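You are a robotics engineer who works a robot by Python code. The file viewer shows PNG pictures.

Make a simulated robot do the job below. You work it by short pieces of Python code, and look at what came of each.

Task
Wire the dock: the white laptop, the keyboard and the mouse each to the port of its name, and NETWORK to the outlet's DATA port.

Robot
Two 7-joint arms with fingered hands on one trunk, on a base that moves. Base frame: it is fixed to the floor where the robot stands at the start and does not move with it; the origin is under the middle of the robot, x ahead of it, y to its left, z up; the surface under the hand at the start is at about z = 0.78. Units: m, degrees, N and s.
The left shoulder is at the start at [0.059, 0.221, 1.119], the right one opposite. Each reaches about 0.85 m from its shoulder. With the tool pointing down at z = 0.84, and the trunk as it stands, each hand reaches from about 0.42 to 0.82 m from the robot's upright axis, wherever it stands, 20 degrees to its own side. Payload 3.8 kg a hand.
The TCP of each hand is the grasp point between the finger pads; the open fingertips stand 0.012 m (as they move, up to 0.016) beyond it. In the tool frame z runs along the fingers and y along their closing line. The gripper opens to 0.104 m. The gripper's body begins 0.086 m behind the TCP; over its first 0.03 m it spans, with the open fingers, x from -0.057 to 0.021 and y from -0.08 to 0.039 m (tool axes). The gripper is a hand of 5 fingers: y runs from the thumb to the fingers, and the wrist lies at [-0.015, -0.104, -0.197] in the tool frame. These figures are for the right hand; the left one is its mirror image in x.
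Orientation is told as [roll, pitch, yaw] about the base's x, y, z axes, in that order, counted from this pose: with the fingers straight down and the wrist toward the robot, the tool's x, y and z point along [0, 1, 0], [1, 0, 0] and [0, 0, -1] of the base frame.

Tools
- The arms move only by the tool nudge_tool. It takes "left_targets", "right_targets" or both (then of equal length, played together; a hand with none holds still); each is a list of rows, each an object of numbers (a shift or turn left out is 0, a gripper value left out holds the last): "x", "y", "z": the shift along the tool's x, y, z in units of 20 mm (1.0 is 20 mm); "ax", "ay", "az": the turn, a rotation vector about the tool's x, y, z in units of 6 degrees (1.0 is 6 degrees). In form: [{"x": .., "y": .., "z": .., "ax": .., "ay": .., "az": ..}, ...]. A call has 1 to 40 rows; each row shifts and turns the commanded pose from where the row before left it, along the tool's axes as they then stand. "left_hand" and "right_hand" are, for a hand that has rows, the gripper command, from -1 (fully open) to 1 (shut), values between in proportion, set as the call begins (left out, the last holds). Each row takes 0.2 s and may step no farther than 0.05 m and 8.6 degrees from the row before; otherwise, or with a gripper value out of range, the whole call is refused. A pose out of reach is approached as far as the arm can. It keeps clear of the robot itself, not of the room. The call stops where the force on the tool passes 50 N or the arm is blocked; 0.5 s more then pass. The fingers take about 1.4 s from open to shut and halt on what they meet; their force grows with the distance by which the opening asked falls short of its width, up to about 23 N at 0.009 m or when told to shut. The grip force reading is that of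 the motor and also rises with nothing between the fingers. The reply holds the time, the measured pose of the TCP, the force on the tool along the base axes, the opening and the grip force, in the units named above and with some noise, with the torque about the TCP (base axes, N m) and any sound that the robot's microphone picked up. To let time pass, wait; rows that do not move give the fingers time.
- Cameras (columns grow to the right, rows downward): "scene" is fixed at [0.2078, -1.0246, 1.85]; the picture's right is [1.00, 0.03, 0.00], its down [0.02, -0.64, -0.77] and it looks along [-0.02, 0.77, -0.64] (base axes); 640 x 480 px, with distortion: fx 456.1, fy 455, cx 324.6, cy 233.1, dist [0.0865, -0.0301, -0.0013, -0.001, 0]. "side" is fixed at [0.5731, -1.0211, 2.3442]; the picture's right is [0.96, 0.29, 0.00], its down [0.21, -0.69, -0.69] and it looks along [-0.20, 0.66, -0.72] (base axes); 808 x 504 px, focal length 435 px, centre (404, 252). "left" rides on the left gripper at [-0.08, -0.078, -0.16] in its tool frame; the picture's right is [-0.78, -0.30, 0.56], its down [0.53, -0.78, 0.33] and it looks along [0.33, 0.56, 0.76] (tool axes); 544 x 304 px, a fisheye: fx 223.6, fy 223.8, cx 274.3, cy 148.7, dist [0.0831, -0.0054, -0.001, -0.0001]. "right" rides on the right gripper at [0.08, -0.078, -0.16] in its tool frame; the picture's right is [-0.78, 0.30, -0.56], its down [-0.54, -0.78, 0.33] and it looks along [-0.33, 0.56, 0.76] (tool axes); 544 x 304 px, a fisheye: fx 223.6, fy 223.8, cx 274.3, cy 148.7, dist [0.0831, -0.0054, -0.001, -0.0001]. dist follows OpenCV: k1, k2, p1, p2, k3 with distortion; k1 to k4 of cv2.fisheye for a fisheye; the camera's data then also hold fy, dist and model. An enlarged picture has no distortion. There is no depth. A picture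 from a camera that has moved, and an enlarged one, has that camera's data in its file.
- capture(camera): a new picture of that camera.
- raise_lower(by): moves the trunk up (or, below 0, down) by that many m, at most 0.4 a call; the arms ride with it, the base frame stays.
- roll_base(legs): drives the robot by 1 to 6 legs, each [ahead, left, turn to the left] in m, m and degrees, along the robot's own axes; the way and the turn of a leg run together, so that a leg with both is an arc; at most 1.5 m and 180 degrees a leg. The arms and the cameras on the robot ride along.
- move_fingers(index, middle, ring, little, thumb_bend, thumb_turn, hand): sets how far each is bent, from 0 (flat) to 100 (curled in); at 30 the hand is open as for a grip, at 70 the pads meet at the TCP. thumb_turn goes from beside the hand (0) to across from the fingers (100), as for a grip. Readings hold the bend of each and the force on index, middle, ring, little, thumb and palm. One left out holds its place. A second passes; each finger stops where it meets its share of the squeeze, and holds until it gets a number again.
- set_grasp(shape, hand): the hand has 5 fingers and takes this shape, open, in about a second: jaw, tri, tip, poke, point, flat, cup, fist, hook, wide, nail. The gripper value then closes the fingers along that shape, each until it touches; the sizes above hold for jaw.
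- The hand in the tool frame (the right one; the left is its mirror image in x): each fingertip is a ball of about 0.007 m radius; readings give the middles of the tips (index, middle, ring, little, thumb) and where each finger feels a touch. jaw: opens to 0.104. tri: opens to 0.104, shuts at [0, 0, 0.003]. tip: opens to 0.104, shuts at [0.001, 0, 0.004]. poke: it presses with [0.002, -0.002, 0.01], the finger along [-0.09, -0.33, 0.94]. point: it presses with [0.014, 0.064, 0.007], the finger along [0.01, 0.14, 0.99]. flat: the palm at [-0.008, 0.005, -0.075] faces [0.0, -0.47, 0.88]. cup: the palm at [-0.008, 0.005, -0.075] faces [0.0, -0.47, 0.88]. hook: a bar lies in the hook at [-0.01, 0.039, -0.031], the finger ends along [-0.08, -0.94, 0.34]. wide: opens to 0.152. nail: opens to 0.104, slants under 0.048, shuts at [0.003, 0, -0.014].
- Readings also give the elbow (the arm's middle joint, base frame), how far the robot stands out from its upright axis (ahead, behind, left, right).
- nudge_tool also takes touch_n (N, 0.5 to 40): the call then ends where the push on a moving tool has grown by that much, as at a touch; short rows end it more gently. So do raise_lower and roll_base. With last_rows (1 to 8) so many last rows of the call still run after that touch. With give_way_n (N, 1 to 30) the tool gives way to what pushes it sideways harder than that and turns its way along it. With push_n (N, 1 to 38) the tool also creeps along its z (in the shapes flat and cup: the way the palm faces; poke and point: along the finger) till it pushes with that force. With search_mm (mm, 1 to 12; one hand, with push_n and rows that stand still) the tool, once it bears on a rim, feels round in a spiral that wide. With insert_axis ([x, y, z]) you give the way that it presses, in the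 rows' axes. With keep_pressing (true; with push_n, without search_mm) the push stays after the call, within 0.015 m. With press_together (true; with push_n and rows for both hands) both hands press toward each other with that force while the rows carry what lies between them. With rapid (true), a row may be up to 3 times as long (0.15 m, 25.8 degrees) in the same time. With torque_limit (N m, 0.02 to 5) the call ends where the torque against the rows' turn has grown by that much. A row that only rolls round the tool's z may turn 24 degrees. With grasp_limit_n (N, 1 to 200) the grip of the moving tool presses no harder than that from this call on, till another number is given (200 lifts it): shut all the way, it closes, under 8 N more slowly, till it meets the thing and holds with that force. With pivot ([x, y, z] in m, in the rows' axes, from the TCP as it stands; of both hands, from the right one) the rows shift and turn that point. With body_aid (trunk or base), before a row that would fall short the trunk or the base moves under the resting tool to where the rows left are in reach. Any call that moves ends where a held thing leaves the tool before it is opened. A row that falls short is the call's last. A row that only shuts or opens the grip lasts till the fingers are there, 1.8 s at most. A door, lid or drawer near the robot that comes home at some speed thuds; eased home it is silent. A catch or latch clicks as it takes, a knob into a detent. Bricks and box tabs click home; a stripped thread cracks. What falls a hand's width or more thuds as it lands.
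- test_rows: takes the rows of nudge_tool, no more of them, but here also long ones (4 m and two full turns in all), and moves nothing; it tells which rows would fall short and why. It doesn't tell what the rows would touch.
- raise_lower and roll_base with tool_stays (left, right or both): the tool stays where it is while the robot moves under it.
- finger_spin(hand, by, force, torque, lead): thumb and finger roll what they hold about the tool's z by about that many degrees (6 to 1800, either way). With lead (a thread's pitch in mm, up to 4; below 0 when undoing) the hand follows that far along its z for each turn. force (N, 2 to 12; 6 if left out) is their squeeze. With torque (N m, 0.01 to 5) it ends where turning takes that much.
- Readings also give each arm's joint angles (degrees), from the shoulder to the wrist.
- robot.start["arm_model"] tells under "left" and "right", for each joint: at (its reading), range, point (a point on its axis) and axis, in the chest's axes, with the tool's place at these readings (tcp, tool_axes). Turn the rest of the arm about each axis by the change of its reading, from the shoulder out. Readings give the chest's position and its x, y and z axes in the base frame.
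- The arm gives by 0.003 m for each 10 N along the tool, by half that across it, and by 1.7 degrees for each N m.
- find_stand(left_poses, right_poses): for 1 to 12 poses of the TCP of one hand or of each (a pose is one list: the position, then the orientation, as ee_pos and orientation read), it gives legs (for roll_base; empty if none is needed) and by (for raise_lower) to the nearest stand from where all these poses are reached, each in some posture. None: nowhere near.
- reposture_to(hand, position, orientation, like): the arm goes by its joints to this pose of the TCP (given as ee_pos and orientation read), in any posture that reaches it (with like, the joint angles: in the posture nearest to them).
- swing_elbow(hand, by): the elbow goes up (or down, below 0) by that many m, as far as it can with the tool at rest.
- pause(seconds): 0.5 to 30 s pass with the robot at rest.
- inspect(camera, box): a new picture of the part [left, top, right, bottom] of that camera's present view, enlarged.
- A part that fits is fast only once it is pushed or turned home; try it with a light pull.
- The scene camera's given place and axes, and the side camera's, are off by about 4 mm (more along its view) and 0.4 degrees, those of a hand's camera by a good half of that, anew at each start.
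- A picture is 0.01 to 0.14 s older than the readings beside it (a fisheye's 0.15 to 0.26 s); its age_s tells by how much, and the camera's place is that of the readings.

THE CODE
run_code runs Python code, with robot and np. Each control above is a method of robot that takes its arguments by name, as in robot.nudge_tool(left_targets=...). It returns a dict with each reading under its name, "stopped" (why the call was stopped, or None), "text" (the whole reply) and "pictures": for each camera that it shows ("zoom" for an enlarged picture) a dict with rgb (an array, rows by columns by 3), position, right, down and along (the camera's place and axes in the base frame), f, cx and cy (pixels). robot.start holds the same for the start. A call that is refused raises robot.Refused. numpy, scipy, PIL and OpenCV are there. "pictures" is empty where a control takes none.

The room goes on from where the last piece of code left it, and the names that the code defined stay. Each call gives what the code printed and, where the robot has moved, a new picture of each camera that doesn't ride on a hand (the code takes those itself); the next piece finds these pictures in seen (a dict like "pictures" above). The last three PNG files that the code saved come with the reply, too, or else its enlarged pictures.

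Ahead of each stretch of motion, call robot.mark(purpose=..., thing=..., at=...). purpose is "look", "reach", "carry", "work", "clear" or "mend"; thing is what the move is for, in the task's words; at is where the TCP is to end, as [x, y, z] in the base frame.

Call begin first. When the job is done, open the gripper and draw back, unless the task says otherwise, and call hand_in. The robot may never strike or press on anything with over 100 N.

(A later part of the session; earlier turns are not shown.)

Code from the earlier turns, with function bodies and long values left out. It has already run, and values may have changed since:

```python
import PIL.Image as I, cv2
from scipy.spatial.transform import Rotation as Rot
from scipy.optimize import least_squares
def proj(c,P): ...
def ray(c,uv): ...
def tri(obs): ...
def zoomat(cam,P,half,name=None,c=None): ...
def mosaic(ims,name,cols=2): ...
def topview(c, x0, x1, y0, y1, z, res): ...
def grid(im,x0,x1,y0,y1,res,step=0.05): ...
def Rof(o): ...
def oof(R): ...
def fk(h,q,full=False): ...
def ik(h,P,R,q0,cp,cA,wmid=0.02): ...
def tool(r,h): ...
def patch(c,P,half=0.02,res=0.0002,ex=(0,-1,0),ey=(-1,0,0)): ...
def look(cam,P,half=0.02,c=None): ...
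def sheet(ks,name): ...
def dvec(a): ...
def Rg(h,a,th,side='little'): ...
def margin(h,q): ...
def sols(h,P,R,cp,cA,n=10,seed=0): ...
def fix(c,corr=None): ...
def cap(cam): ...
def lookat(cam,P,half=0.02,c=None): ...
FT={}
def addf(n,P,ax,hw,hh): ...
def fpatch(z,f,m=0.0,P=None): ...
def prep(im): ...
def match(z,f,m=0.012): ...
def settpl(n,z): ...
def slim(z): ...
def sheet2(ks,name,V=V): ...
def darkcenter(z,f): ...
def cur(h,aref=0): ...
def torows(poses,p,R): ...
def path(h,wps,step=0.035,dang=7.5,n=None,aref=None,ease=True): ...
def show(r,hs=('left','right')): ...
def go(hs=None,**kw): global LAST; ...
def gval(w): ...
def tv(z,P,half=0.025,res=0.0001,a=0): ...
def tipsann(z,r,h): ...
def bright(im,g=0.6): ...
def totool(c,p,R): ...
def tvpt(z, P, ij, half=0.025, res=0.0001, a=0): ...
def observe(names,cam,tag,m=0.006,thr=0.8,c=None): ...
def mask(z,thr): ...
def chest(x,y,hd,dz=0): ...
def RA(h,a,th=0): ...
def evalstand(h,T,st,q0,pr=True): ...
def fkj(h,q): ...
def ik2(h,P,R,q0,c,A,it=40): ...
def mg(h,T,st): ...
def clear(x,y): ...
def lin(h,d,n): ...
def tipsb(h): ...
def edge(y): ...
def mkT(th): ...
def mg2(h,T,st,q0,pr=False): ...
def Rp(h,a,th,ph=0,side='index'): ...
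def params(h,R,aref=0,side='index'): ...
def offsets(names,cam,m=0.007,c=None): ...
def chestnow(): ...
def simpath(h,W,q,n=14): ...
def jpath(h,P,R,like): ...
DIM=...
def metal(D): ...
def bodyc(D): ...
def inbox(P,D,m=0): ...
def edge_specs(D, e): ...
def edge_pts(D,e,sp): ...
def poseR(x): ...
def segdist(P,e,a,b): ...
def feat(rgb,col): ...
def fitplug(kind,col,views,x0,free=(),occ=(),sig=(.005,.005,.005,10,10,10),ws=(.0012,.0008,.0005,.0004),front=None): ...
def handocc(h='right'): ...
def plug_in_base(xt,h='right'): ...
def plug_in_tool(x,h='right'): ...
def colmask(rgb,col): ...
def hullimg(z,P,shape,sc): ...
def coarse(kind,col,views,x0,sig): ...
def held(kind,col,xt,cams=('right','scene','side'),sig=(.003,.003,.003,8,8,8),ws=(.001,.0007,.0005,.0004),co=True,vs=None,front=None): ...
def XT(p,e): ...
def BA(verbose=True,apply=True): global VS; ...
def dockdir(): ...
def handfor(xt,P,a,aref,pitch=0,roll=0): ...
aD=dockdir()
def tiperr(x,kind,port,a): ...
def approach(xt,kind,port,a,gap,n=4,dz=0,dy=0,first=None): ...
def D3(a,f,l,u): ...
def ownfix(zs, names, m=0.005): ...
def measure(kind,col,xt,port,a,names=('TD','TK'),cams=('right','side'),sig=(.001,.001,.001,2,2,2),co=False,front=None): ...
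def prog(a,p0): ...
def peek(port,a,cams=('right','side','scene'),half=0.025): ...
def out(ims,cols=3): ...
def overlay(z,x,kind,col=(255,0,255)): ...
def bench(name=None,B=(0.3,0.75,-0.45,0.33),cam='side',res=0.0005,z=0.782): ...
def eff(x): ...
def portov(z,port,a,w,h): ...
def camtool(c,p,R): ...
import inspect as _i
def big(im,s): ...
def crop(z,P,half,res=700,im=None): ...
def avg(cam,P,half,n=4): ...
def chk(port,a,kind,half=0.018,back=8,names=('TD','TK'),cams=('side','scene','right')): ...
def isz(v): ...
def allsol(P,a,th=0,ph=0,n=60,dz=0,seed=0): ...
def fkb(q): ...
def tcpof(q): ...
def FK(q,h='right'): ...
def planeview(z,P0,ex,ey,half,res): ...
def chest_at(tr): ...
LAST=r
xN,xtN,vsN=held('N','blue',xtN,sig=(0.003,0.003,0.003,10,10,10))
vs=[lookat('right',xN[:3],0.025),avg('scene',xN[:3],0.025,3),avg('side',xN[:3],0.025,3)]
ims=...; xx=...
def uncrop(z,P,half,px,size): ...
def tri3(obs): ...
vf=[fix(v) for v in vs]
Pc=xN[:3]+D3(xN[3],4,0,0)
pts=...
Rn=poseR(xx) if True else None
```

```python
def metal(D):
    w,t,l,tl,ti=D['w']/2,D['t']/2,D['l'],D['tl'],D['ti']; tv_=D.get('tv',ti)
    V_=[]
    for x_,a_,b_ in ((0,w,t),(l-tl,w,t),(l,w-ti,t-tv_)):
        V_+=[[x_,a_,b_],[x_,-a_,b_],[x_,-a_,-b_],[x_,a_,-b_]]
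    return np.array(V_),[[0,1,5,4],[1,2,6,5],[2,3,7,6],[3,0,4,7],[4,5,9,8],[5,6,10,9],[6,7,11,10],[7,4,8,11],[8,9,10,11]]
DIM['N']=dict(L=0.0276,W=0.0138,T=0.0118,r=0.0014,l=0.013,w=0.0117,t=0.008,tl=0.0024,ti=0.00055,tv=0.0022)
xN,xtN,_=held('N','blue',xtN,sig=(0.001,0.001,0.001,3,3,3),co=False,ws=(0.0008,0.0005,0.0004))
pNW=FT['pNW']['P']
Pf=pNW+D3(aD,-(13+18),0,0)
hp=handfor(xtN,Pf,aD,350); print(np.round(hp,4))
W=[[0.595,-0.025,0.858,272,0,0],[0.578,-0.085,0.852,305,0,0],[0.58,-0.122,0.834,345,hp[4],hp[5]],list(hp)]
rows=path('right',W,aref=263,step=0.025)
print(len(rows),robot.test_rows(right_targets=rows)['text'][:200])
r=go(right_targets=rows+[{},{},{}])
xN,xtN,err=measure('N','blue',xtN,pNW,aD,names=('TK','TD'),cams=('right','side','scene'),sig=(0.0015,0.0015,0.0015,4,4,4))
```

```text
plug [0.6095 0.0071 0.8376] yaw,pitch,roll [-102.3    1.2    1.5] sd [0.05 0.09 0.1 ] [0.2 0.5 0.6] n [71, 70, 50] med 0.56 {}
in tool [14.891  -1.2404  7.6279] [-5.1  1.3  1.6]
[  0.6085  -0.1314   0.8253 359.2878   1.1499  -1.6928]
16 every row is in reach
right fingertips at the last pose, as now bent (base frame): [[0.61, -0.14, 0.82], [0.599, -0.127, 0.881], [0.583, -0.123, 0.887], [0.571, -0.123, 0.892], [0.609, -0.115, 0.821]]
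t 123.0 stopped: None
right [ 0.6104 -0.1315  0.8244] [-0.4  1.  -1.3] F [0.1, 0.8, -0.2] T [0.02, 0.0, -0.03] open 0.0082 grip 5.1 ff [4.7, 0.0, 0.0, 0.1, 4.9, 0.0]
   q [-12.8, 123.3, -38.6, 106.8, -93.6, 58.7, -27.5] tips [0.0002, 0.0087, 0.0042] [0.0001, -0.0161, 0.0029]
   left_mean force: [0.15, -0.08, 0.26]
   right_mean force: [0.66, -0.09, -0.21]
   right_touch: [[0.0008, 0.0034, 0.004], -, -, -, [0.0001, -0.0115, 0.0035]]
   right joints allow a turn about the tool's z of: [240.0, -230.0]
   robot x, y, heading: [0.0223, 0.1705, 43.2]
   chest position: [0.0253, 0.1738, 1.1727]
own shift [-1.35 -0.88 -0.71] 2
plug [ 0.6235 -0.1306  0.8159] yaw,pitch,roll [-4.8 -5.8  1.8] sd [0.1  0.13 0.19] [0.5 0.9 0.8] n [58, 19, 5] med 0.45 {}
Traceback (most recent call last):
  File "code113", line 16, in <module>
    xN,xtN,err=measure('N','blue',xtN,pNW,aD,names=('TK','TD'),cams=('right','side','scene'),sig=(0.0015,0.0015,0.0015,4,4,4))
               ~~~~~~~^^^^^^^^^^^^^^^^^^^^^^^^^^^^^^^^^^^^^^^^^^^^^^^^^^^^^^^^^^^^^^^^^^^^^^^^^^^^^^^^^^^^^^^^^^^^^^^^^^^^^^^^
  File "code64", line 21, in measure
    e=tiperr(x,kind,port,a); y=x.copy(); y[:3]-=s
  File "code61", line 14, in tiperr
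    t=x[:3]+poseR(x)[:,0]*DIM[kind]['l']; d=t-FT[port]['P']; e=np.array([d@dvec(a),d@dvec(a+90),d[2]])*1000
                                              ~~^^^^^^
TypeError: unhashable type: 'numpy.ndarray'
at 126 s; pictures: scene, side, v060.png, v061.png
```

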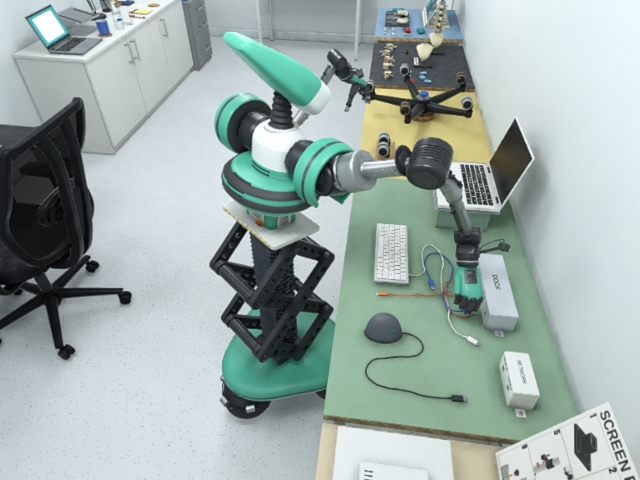

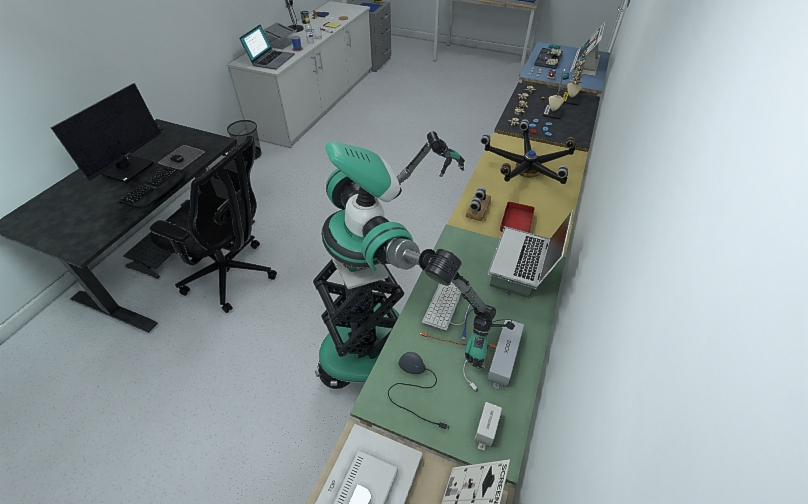

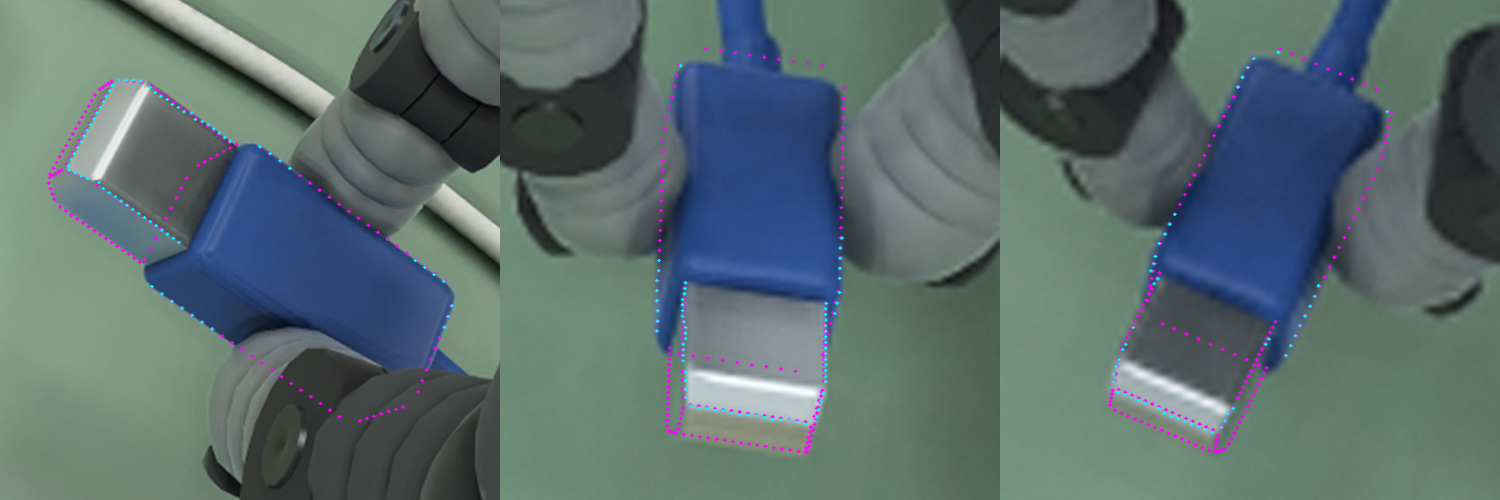

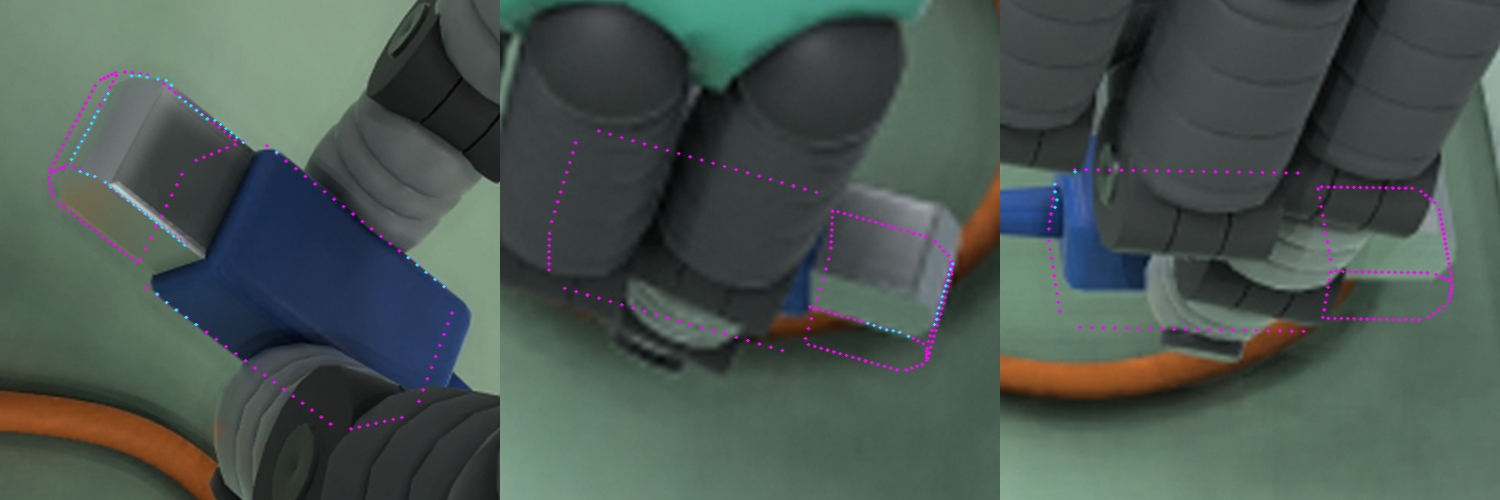

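```python
Pt_,Rt_=tool(LAST,'right'); z=cap('right'); print(np.array(z['position'])-(Pt_+Rt_@np.array([0.08,-0.078,-0.16])))
Pq=np.array([0.625,-0.131,0.818])
vs=[lookat('right',Pq,0.025),avg('side',Pq,0.025,3),avg('scene',Pq,0.025,3)]
ownfix([vs[0]]+[lookat('right',FT[n]['P'],0.02) for n in ('TD','TK')],('TD','TK'))
vf=[fix(v) for v in vs]
out([bright(crop(v,Pq,0.03)) for v in vf]+[bench(B=(0.45,0.70,-0.25,0.28),res=0.0006)],2)
```

```text
[-0.001   0.0016 -0.0002]
own shift [-1.36 -0.92 -0.66] 2
at 134 s; pictures: v062.png
```

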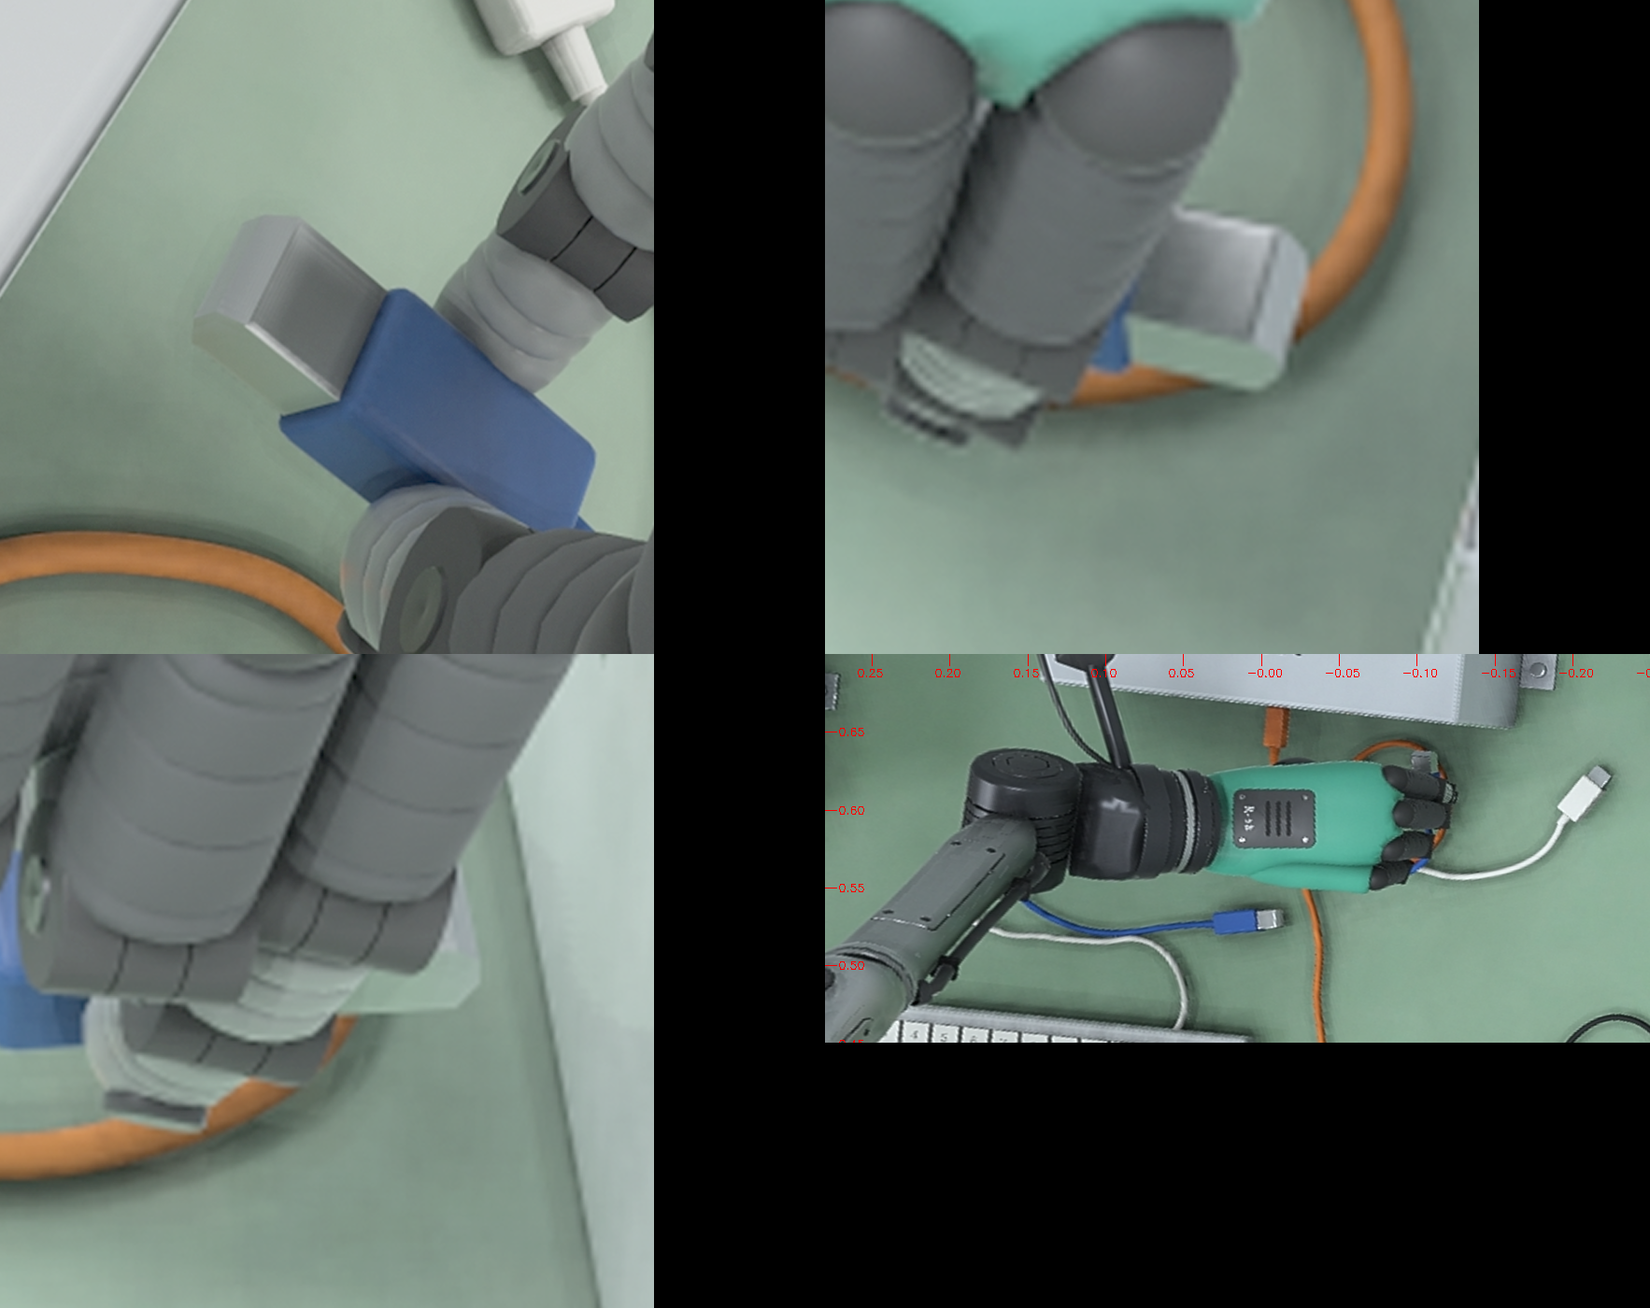

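```python
def manual(kind,obs,x0,sig=(0.005,0.005,0.005,10,10,10)):
    Vm=metal(DIM[kind])[0]
    def res(x):
        Rm=poseR(x); o=[]
        for z,idx,uv in obs:
            Pl=Vm[idx] if isinstance(idx,int) else np.array(idx)
            P=x[:3]+Rm@Pl; d=np.linalg.norm(P-np.array(z['position']))
            o+=list((np.array(proj(z,P)).ravel()[:2]-np.array(uv))*d/z['f']/0.0003)
        return np.r_[o,(x-x0)/np.array(sig)]
    s=least_squares(res,x0,x_scale=[1e-3]*3+[1]*3,loss='soft_l1'); print('manual',np.round(s.x,4),np.round(s.fun[:-6]*0.3,1)); return s.x
U=lambda i,px: uncrop(vf[i],Pq,0.03,px,654)
obs=[(vf[0],4,U(0,(245,325))),(vf[0],5,U(0,(298,220))),(vf[0],8,U(0,(198,315))),(vf[0],9,U(0,(245,225))),(vf[0],0,U(0,(340,400))),(vf[0],11,U(0,(192,345))),
     (vf[1],5,U(1,(425,342))),(vf[1],4,U(1,(453,228))),(vf[1],8,U(1,(483,250))),(vf[1],6,U(1,(420,387))),(vf[1],1,U(1,(302,317))),(vf[1],2,U(1,(305,362))),
     (vf[2],6,U(2,(460,352))),(vf[2],10,U(2,(480,331)))]
xm=manual('N',obs,np.r_[0.6235,-0.1306,0.818,-5,-3,0])
xN,_,ims=fitplug('N','blue',vs[:2],xm,occ=handocc('right'),sig=(0.0005,0.0005,0.0005,1.5,1.5,1.5),ws=(0.0005,0.0004))
tiperr(xm,'N','pNW',aD); tiperr(xN,'N','pNW',aD)
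out([bright(crop(vf[i],Pq,0.025,im=overlay(vs[i],xN,'N'))) for i in range(3)],3)
```

```text
manual [ 0.6239 -0.128   0.8204 -1.9173 -6.8347  1.9762] [ 0.3  1.1 -0.   0.5  1.5  0.6  1.4 -0.3  0.2  0.2  0.  -1.2  0.6  0.1  0.5 -0.2  0.1  0.   1.   0.2  0.8 -0.1  0.5 -0.  -1.1  0.8 -0.2  0.7]
plug [ 0.6242 -0.128   0.8204] yaw,pitch,roll [-4.7 -8.   1.5] sd [0.09 0.12 0.2 ] [0.6 1.  0.7] n [59, 28] med 0.37 {}
tip: along -18.09  left 3.53  up 4.00 | yaw 3.9 pitch(down+) -6.8 roll 2.0
tip: along -17.78  left 2.89  up 4.25 | yaw 1.1 pitch(down+) -8.0 roll 1.5
at 134 s; pictures: v063.png
```

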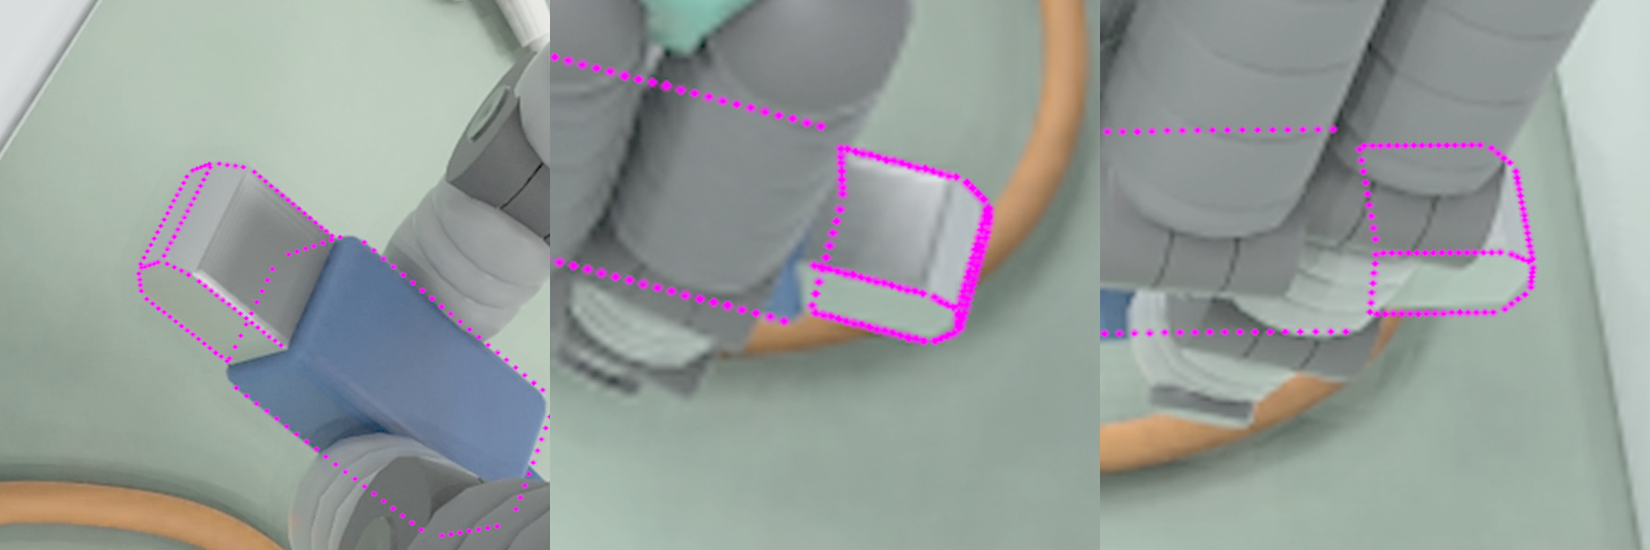

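```python
from scipy.spatial.transform import Slerp
def relrows(Pn,Rn,n,h='right',lat_first=True):
    P,R=tool(LAST,h); sl=Slerp([0,1],Rot.from_matrix([R,Rn])); rows=[]; Pp,Rq=P,R
    for k in range(1,n+1):
        t=k/n; Pk=P+(Pn-P)*t; Rk=sl(t).as_matrix()
        d=Rq.T@(Pk-Pp)/0.02; w=np.degrees(Rot.from_matrix(Rq.T@Rk).as_rotvec())/6
        rows.append(dict(zip(('x','y','z','ax','ay','az'),map(float,np.r_[d,w])))); Pp,Rq=Pk,Rk
    return rows
def align(x,kind,port,a,gap,pitch=0,roll=0,n=4,dz=0,dy=0,yaw=0):
    Rx=poseR(x); tip=x[:3]+Rx[:,0]*DIM[kind]['l']
    Rt=poseR(np.r_[0,0,0,a+yaw,pitch,roll]); tt=FT[port]['P']+D3(a,-gap,dy,dz)
    dR=Rt@Rx.T; P,R=tool(LAST,'right')
    xe=np.r_[tt-Rt[:,0]*DIM[kind]['l'],a+yaw,pitch,roll]
    return relrows(tt+dR@(P-tip),dR@R,n),xe
def meas(kind,col,xe,port,a,names=('TK','TD'),cams=('right','side'),sig=(0.001,0.001,0.001,2,2,2),ws=(0.0008,0.0005,0.0004),half=0.025,co=False):
    global vs,vf,Pq
    Pq=xe[:3].copy(); vs=[lookat(c,Pq,0.025) for c in cams]
    if names and cams[0]=='right': ownfix([vs[0]]+[lookat('right',FT[n]['P'],0.02) for n in names[:0]],names)
    vf=[fix(v) for v in vs]
    if co: xe=coarse(kind,col,vs,xe,tuple(3*s for s in sig))
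    x,_,ims=fitplug(kind,col,vs,xe,occ=handocc('right'),sig=sig,ws=ws)
    e=tiperr(x,kind,port,a)
    out([bright(crop(vf[i],Pq,half,im=overlay(vs[i],x,kind))) for i in range(len(vs))]+[bright(crop(vf[i],Pq,half)) for i in range(len(vs))],len(vs))
    return x
rows,xe=align(xN,'N','pNW',aD,2,pitch=-3,n=5)
r=go(right_targets=rows+[{},{},{}])
xN=meas('N','blue',xe,'pNW',aD,cams=('right','side','scene'))
```

```text
t 135.8 stopped: None
right [ 0.6253 -0.1336  0.8216] [-1.7 -3.8 -2.6] F [0.0, 0.2, 0.3] T [-0.04, 0.02, -0.05] open 0.0081 grip 5.2 ff [4.8, 0.0, 0.1, 0.0, 5.0, 0.1]
   q [-16.7, 118.9, -32.1, 98.2, -89.0, 65.7, -36.1] tips [0.0002, 0.0087, 0.0042] [-0.0013, -0.0156, 0.0032]
   left_mean force: [0.12, 0.36, -0.42]
   right_mean force: [0.23, 0.02, -0.12]
   right_touch: [[0.001, 0.0039, 0.0048], -, -, -, [-0.0009, -0.0104, 0.0035]]
   right joints allow a turn about the tool's z of: [130.0, -230.0]
   robot x, y, heading: [0.0223, 0.1705, 43.2]
   chest position: [0.0253, 0.1738, 1.1727]
own shift [-1.26  0.44 -0.53] 2
plug [ 0.6389 -0.132   0.8168] yaw,pitch,roll [-2.6 -2.8 -0.4] sd [0.09 0.29 0.41] [0.7 1.1 1.8] n [8, 15, 13] med 0.26 {}
tip: along -2.65  left 0.88  up -0.52 | yaw 3.3 pitch(down+) -2.8 roll -0.4
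at 139 s; pictures: scene, side, v064.png
```

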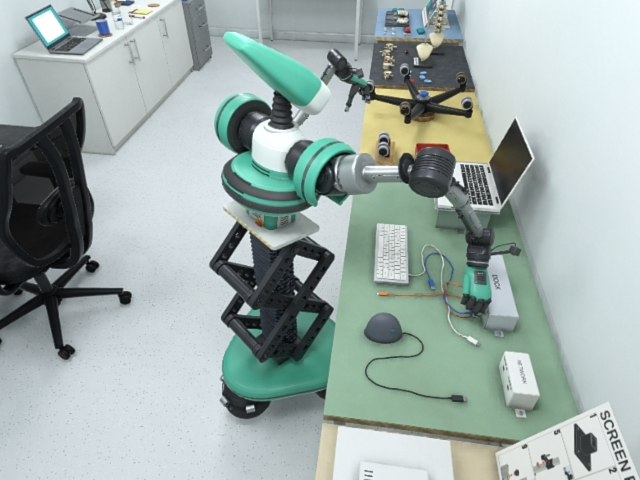

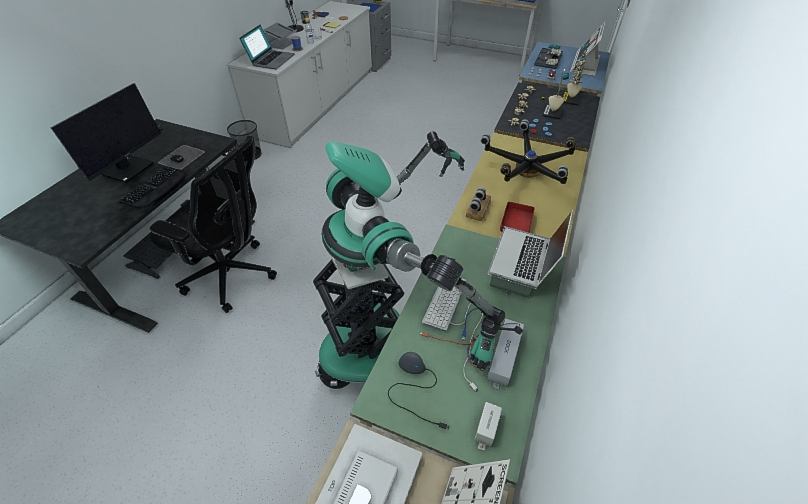

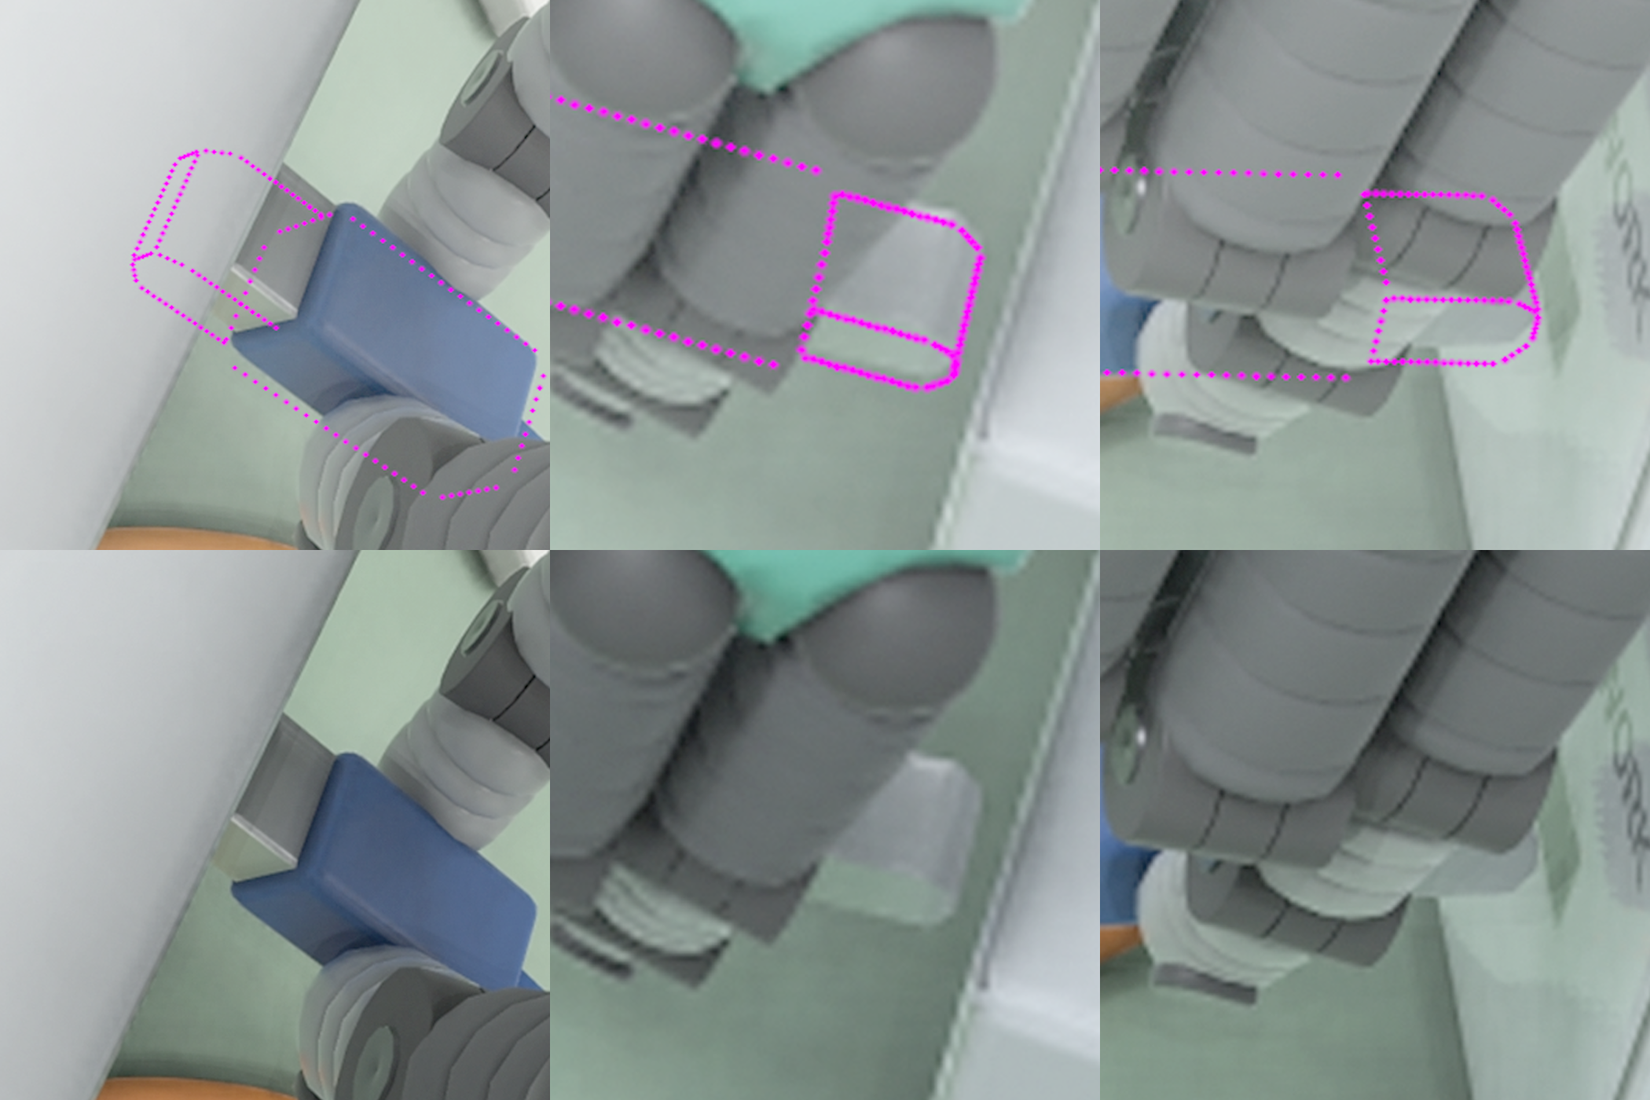

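```python
U=lambda i,px: uncrop(vf[i],Pq,0.025,px,550)
obs=[(vf[0],0,U(0,(296,316))),(vf[0],1,U(0,(335,207))),(vf[0],3,U(0,(240,332))),
     (vf[1],4,U(1,(402,210))),(vf[1],8,U(1,(430,240))),(vf[1],6,U(1,(372,376))),(vf[1],10,U(1,(402,362))),(vf[1],5,U(1,(372,330))),
     (vf[2],6,U(2,(412,343))),(vf[2],10,U(2,(435,322)))]
xm=manual('N',obs,xe,sig=(0.005,0.005,0.005,3,3,2))
x2_,_,ims=fitplug('N','blue',vs[:2],xm,occ=handocc('right'),sig=(0.0005,0.0005,0.0005,1.5,1.5,1.5),ws=(0.0005,0.0004))
tiperr(xm,'N','pNW',aD); tiperr(x2_,'N','pNW',aD)
def ovport(z,im,port,a,w,h):
    P=FT[port]['P']; c=[P+D3(a,0,sy*w/2,sz*h/2) for sy,sz in ((1,1),(-1,1),(-1,-1),(1,-1))]
    uv=np.array(proj(fix(z),np.array(c))); im=im.copy(); cv2.polylines(im,[np.round(uv*16).astype(np.int32)],True,(255,255,0),1,cv2.LINE_AA,4); return im
out([bright(crop(vf[i],Pq,0.025,im=ovport(vs[i],overlay(vs[i],x2_,'N'),'pNW',aD,13.1,9.4))) for i in range(3)],3)
```

```text
manual [ 0.6387 -0.1326  0.8189 -3.7479 -9.0911  0.3869] [ 0.5  0.6  1.   0.4  0.1  0.1  0.1  0.2  0.  -0.2  0.3  0.2  0.1  0.3  0.1 -0.1 -0.2  0.2  0.4  0. ]
plug [ 0.639  -0.1327  0.8186] yaw,pitch,roll [-2.5 -9.1  0.1] sd [0.12 0.22 0.36] [0.6 0.8 0.7] n [42, 12] med 0.24 {}
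tip: along -2.95  left 0.04  up 3.01 | yaw 2.1 pitch(down+) -9.1 roll 0.4
tip: along -2.66  left 0.27  up 2.68 | yaw 3.3 pitch(down+) -9.1 roll 0.1
at 139 s; pictures: v065.png
```

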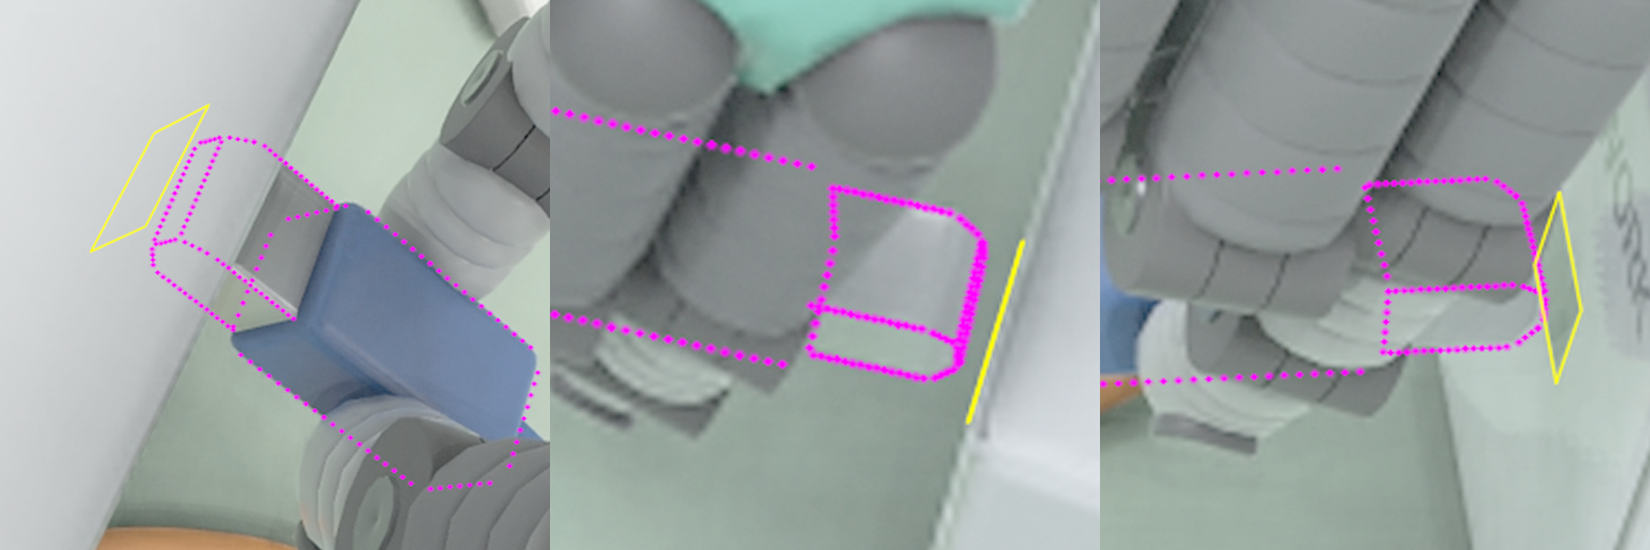

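```python
def absrows(poses,h='right'):
    Pp,Rq=tool(LAST,h); rows=[]
    for Pk,Rk in poses:
        d=Rq.T@(Pk-Pp)/0.02; w=np.degrees(Rot.from_matrix(Rq.T@Rk).as_rotvec())/6
        rows.append(dict(zip(('x','y','z','ax','ay','az'),map(float,np.r_[d,w])))); Pp,Rq=Pk,Rk
    return rows
def alignpose(x,kind,port,a,gap,pitch=0,roll=0,dz=0,dy=0,yaw=0):
    Rx=poseR(x); tip=x[:3]+Rx[:,0]*DIM[kind]['l']
    Rt=poseR(np.r_[0,0,0,a+yaw,pitch,roll]); tt=FT[port]['P']+D3(a,-gap,dy,dz)
    dR=Rt@Rx.T; P,R=tool(LAST,'right'); return tt+dR@(P-tip),dR@R
xa=(xm+x2_)/2
P1,R1=alignpose(xa,'N','pNW',aD,1.5,pitch=xa[4],roll=0,dz=0.3)
poses=[(P1,R1),(P1,R1)]
for dep,up in [(-0.3,0),(1,0),(2.2,0),(3.4,0.3),(4.6,1.0),(5.8,1.8),(7,2.6),(8.2,3.3),(9.4,3.8),(10.6,4),(11.8,4),(13,4),(14,4)]:
    poses.append((P1+D3(aD,1.5+dep,0,up),R1))
robot.mark(purpose="work",thing="network lead's plug into the dock's NETWORK port",at=list(np.round(poses[-1][0],4)))
p0_=P1.copy()
r=go(right_targets=absrows(poses)+[{},{}],touch_n=4.5)
prog(aD,p0_)
Zs=chk(pNW,aD,'N',half=0.025,back=10,names=('TK','TD'))
```

```text
t 142.8 stopped: stopped in row 13 (right hand): the force on the tool changed by as much as was asked; the commanded pose now lies on the row's line, as far along as the tool got
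right [ 0.6367 -0.1349  0.8237] [-4.5 -3.9 -3. ] F [0.7, 0.0, -0.1] T [0.04, 0.04, 0.0] open 0.0108 grip 4.9 ff [4.9, 0.0, 0.0, 0.1, 5.1, 0.0]
   q [-18.9, 117.0, -28.4, 94.0, -87.5, 68.9, -37.2] tips [0.0009, 0.0083, 0.0042] [-0.0002, -0.0168, 0.0031]
   right_touch: [[0.0016, 0.0032, 0.0037], -, -, -, [-0.0002, -0.0108, 0.0037]]
   right joints allow a turn about the tool's z of: [240.0, -230.0]
   robot x, y, heading: [0.0224, 0.1704, 43.2]
   chest position: [0.0254, 0.1738, 1.1727]
   stopped in row 13 (right hand): the force on the tool changed by as much as was asked; the commanded pose now lies on the row's line, as far along as the tool got
moved fwd 10.3 left -1.2 up 4.6
own shift [-2.02  1.19  0.42] 1
at 143 s; pictures: scene, side, v066.png
```

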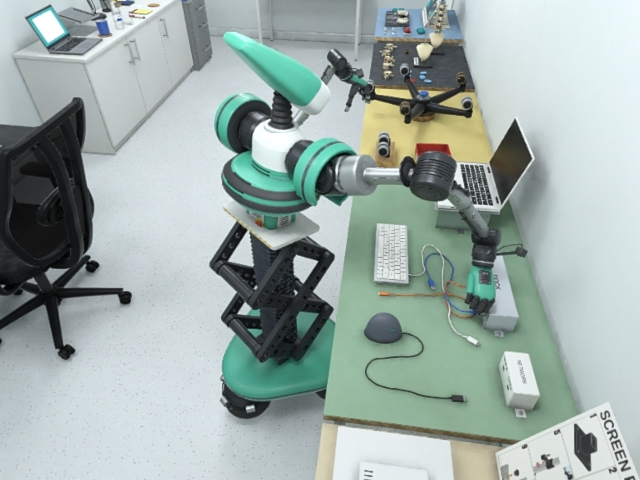

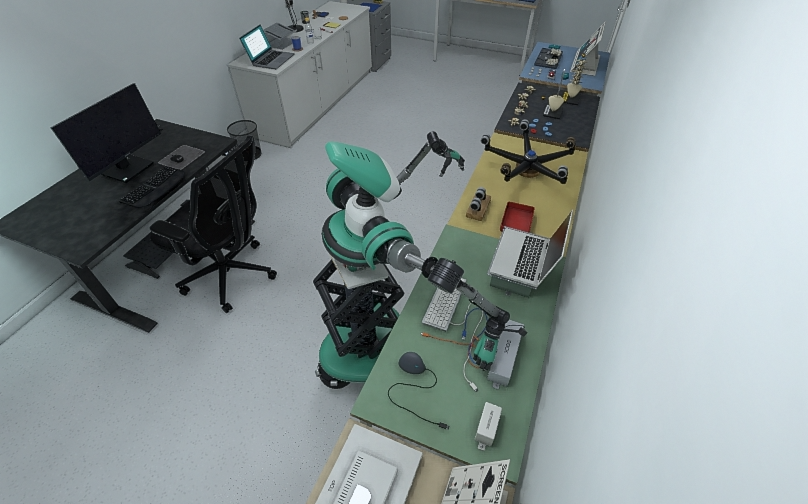

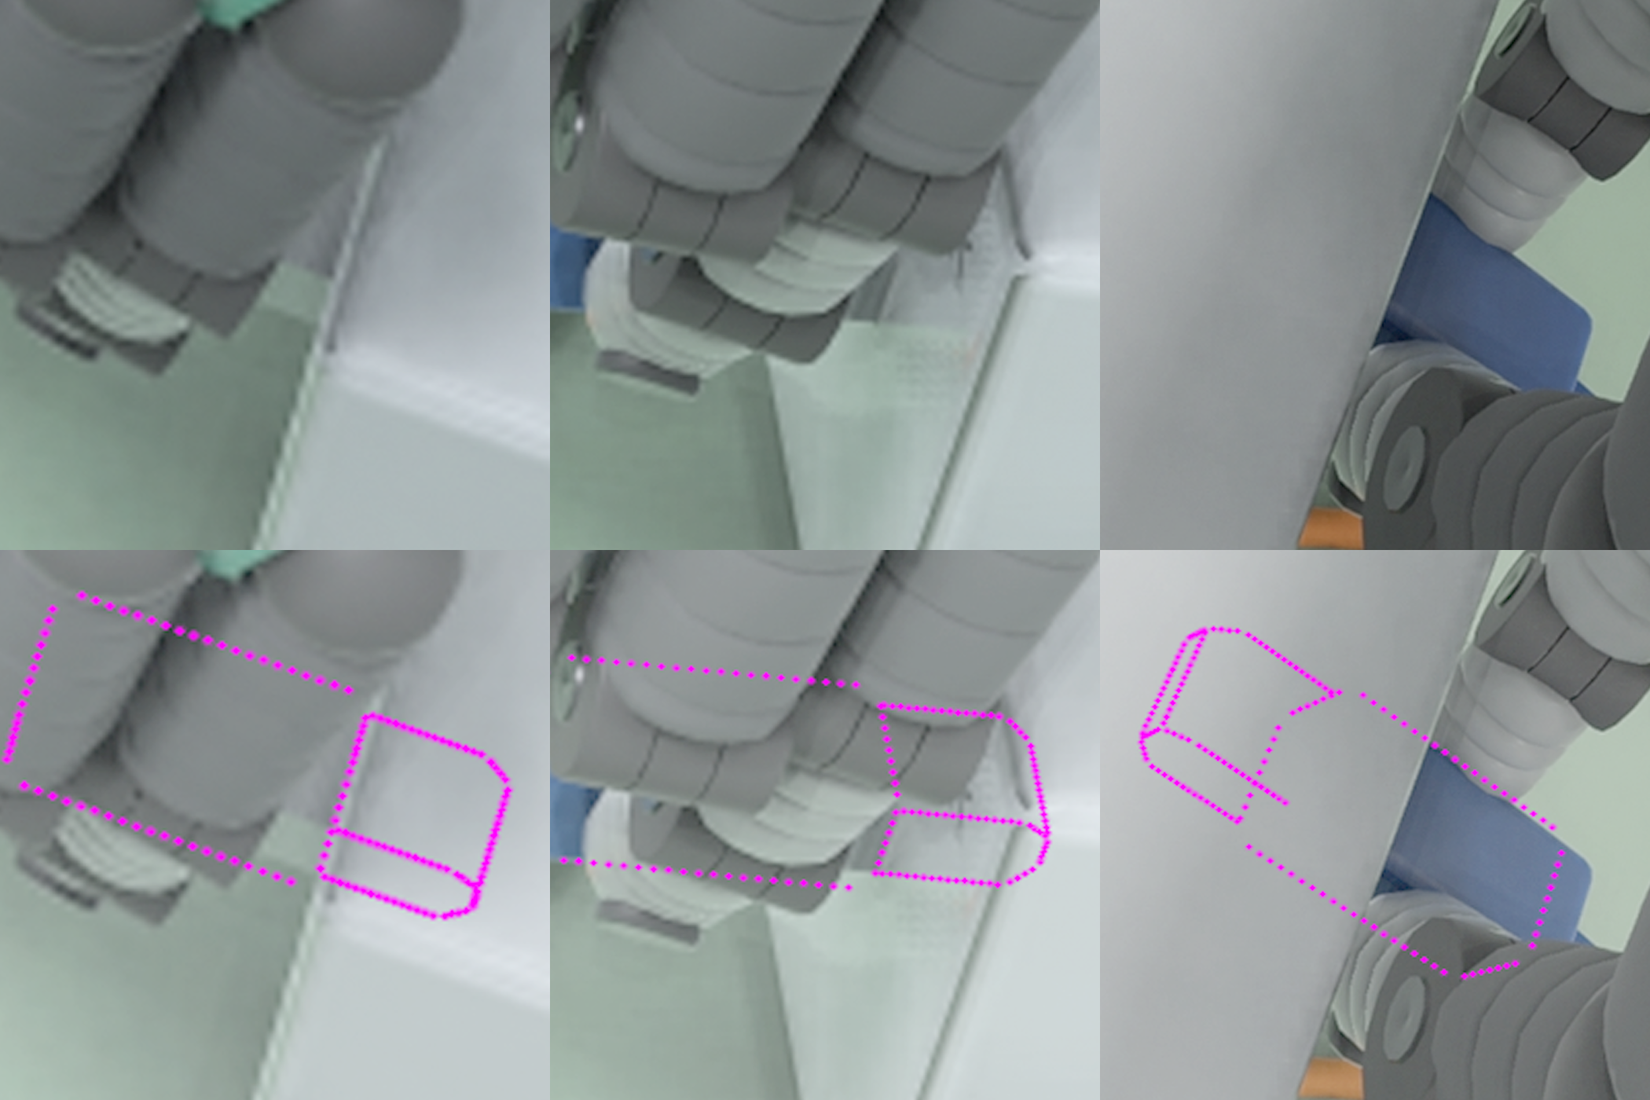

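```python
p1_=np.array(LAST['right_ee_pos'])
r=go(right_targets=[{}],right_hand=1,grasp_limit_n=12)
ff=LAST['right_finger forces']
if min(ff[0],ff[4])>6:
    r=go(right_targets=lin('right',D3(aD,14,0,0),10)+[{}],touch_n=15)
prog(aD,p1_)
Zs=chk(pNW,aD,'N',half=0.025,back=10,names=('TK','TD'))
```

```text
t 143.6 stopped: None
right [ 0.6339 -0.1353  0.8227] [-4.6 -3.9 -2.8] F [-0.3, 0.4, -0.1] T [-0.03, -0.04, 0.0] open 0.009 grip 12.3 ff [10.7, 0.1, 0.1, 0.0, 10.6, 0.0]
   q [-18.7, 117.1, -28.6, 94.3, -87.5, 68.8, -37.1] tips [0.0033, 0.0082, 0.0035] [0.0014, -0.0155, 0.0029]
   left_mean force: [-0.04, -0.23, 0.19]
   right_mean force: [-0.28, 0.18, -0.16]
   right_touch: [[0.0023, 0.0033, 0.0043], -, -, -, [0.0001, -0.0099, 0.0027]]
   right joints allow a turn about the tool's z of: [240.0, -230.0]
   robot x, y, heading: [0.0223, 0.1704, 43.2]
   chest position: [0.0254, 0.1736, 1.1727]
t 146.1 stopped: None
right [ 0.6429 -0.1363  0.8237] [-4.5 -3.9 -3. ] F [-13.0, 0.2, 1.3] T [0.0, -0.17, -0.11] open 0.0077 grip 12.2 ff [15.7, 0.1, 0.0, 0.0, 9.3, 0.0]
   q [-20.9, 115.7, -25.6, 91.3, -87.7, 70.1, -38.8] tips [0.003, 0.0071, 0.0042] [0.0006, -0.0137, 0.0026]
   right_touch: [[0.0033, 0.0052, 0.0043], -, -, -, [0.0015, -0.0107, 0.0028]]
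   right joints allow a turn about the tool's z of: [80.0, -220.0]
   robot x, y, heading: [0.0223, 0.1705, 43.2]
   chest position: [0.0218, 0.1737, 1.1727]
moved fwd 6.3 left -0.8 up 0.0
own shift [-1.19  0.61  0.32] 1
at 146 s; pictures: scene, side, v067.png
```

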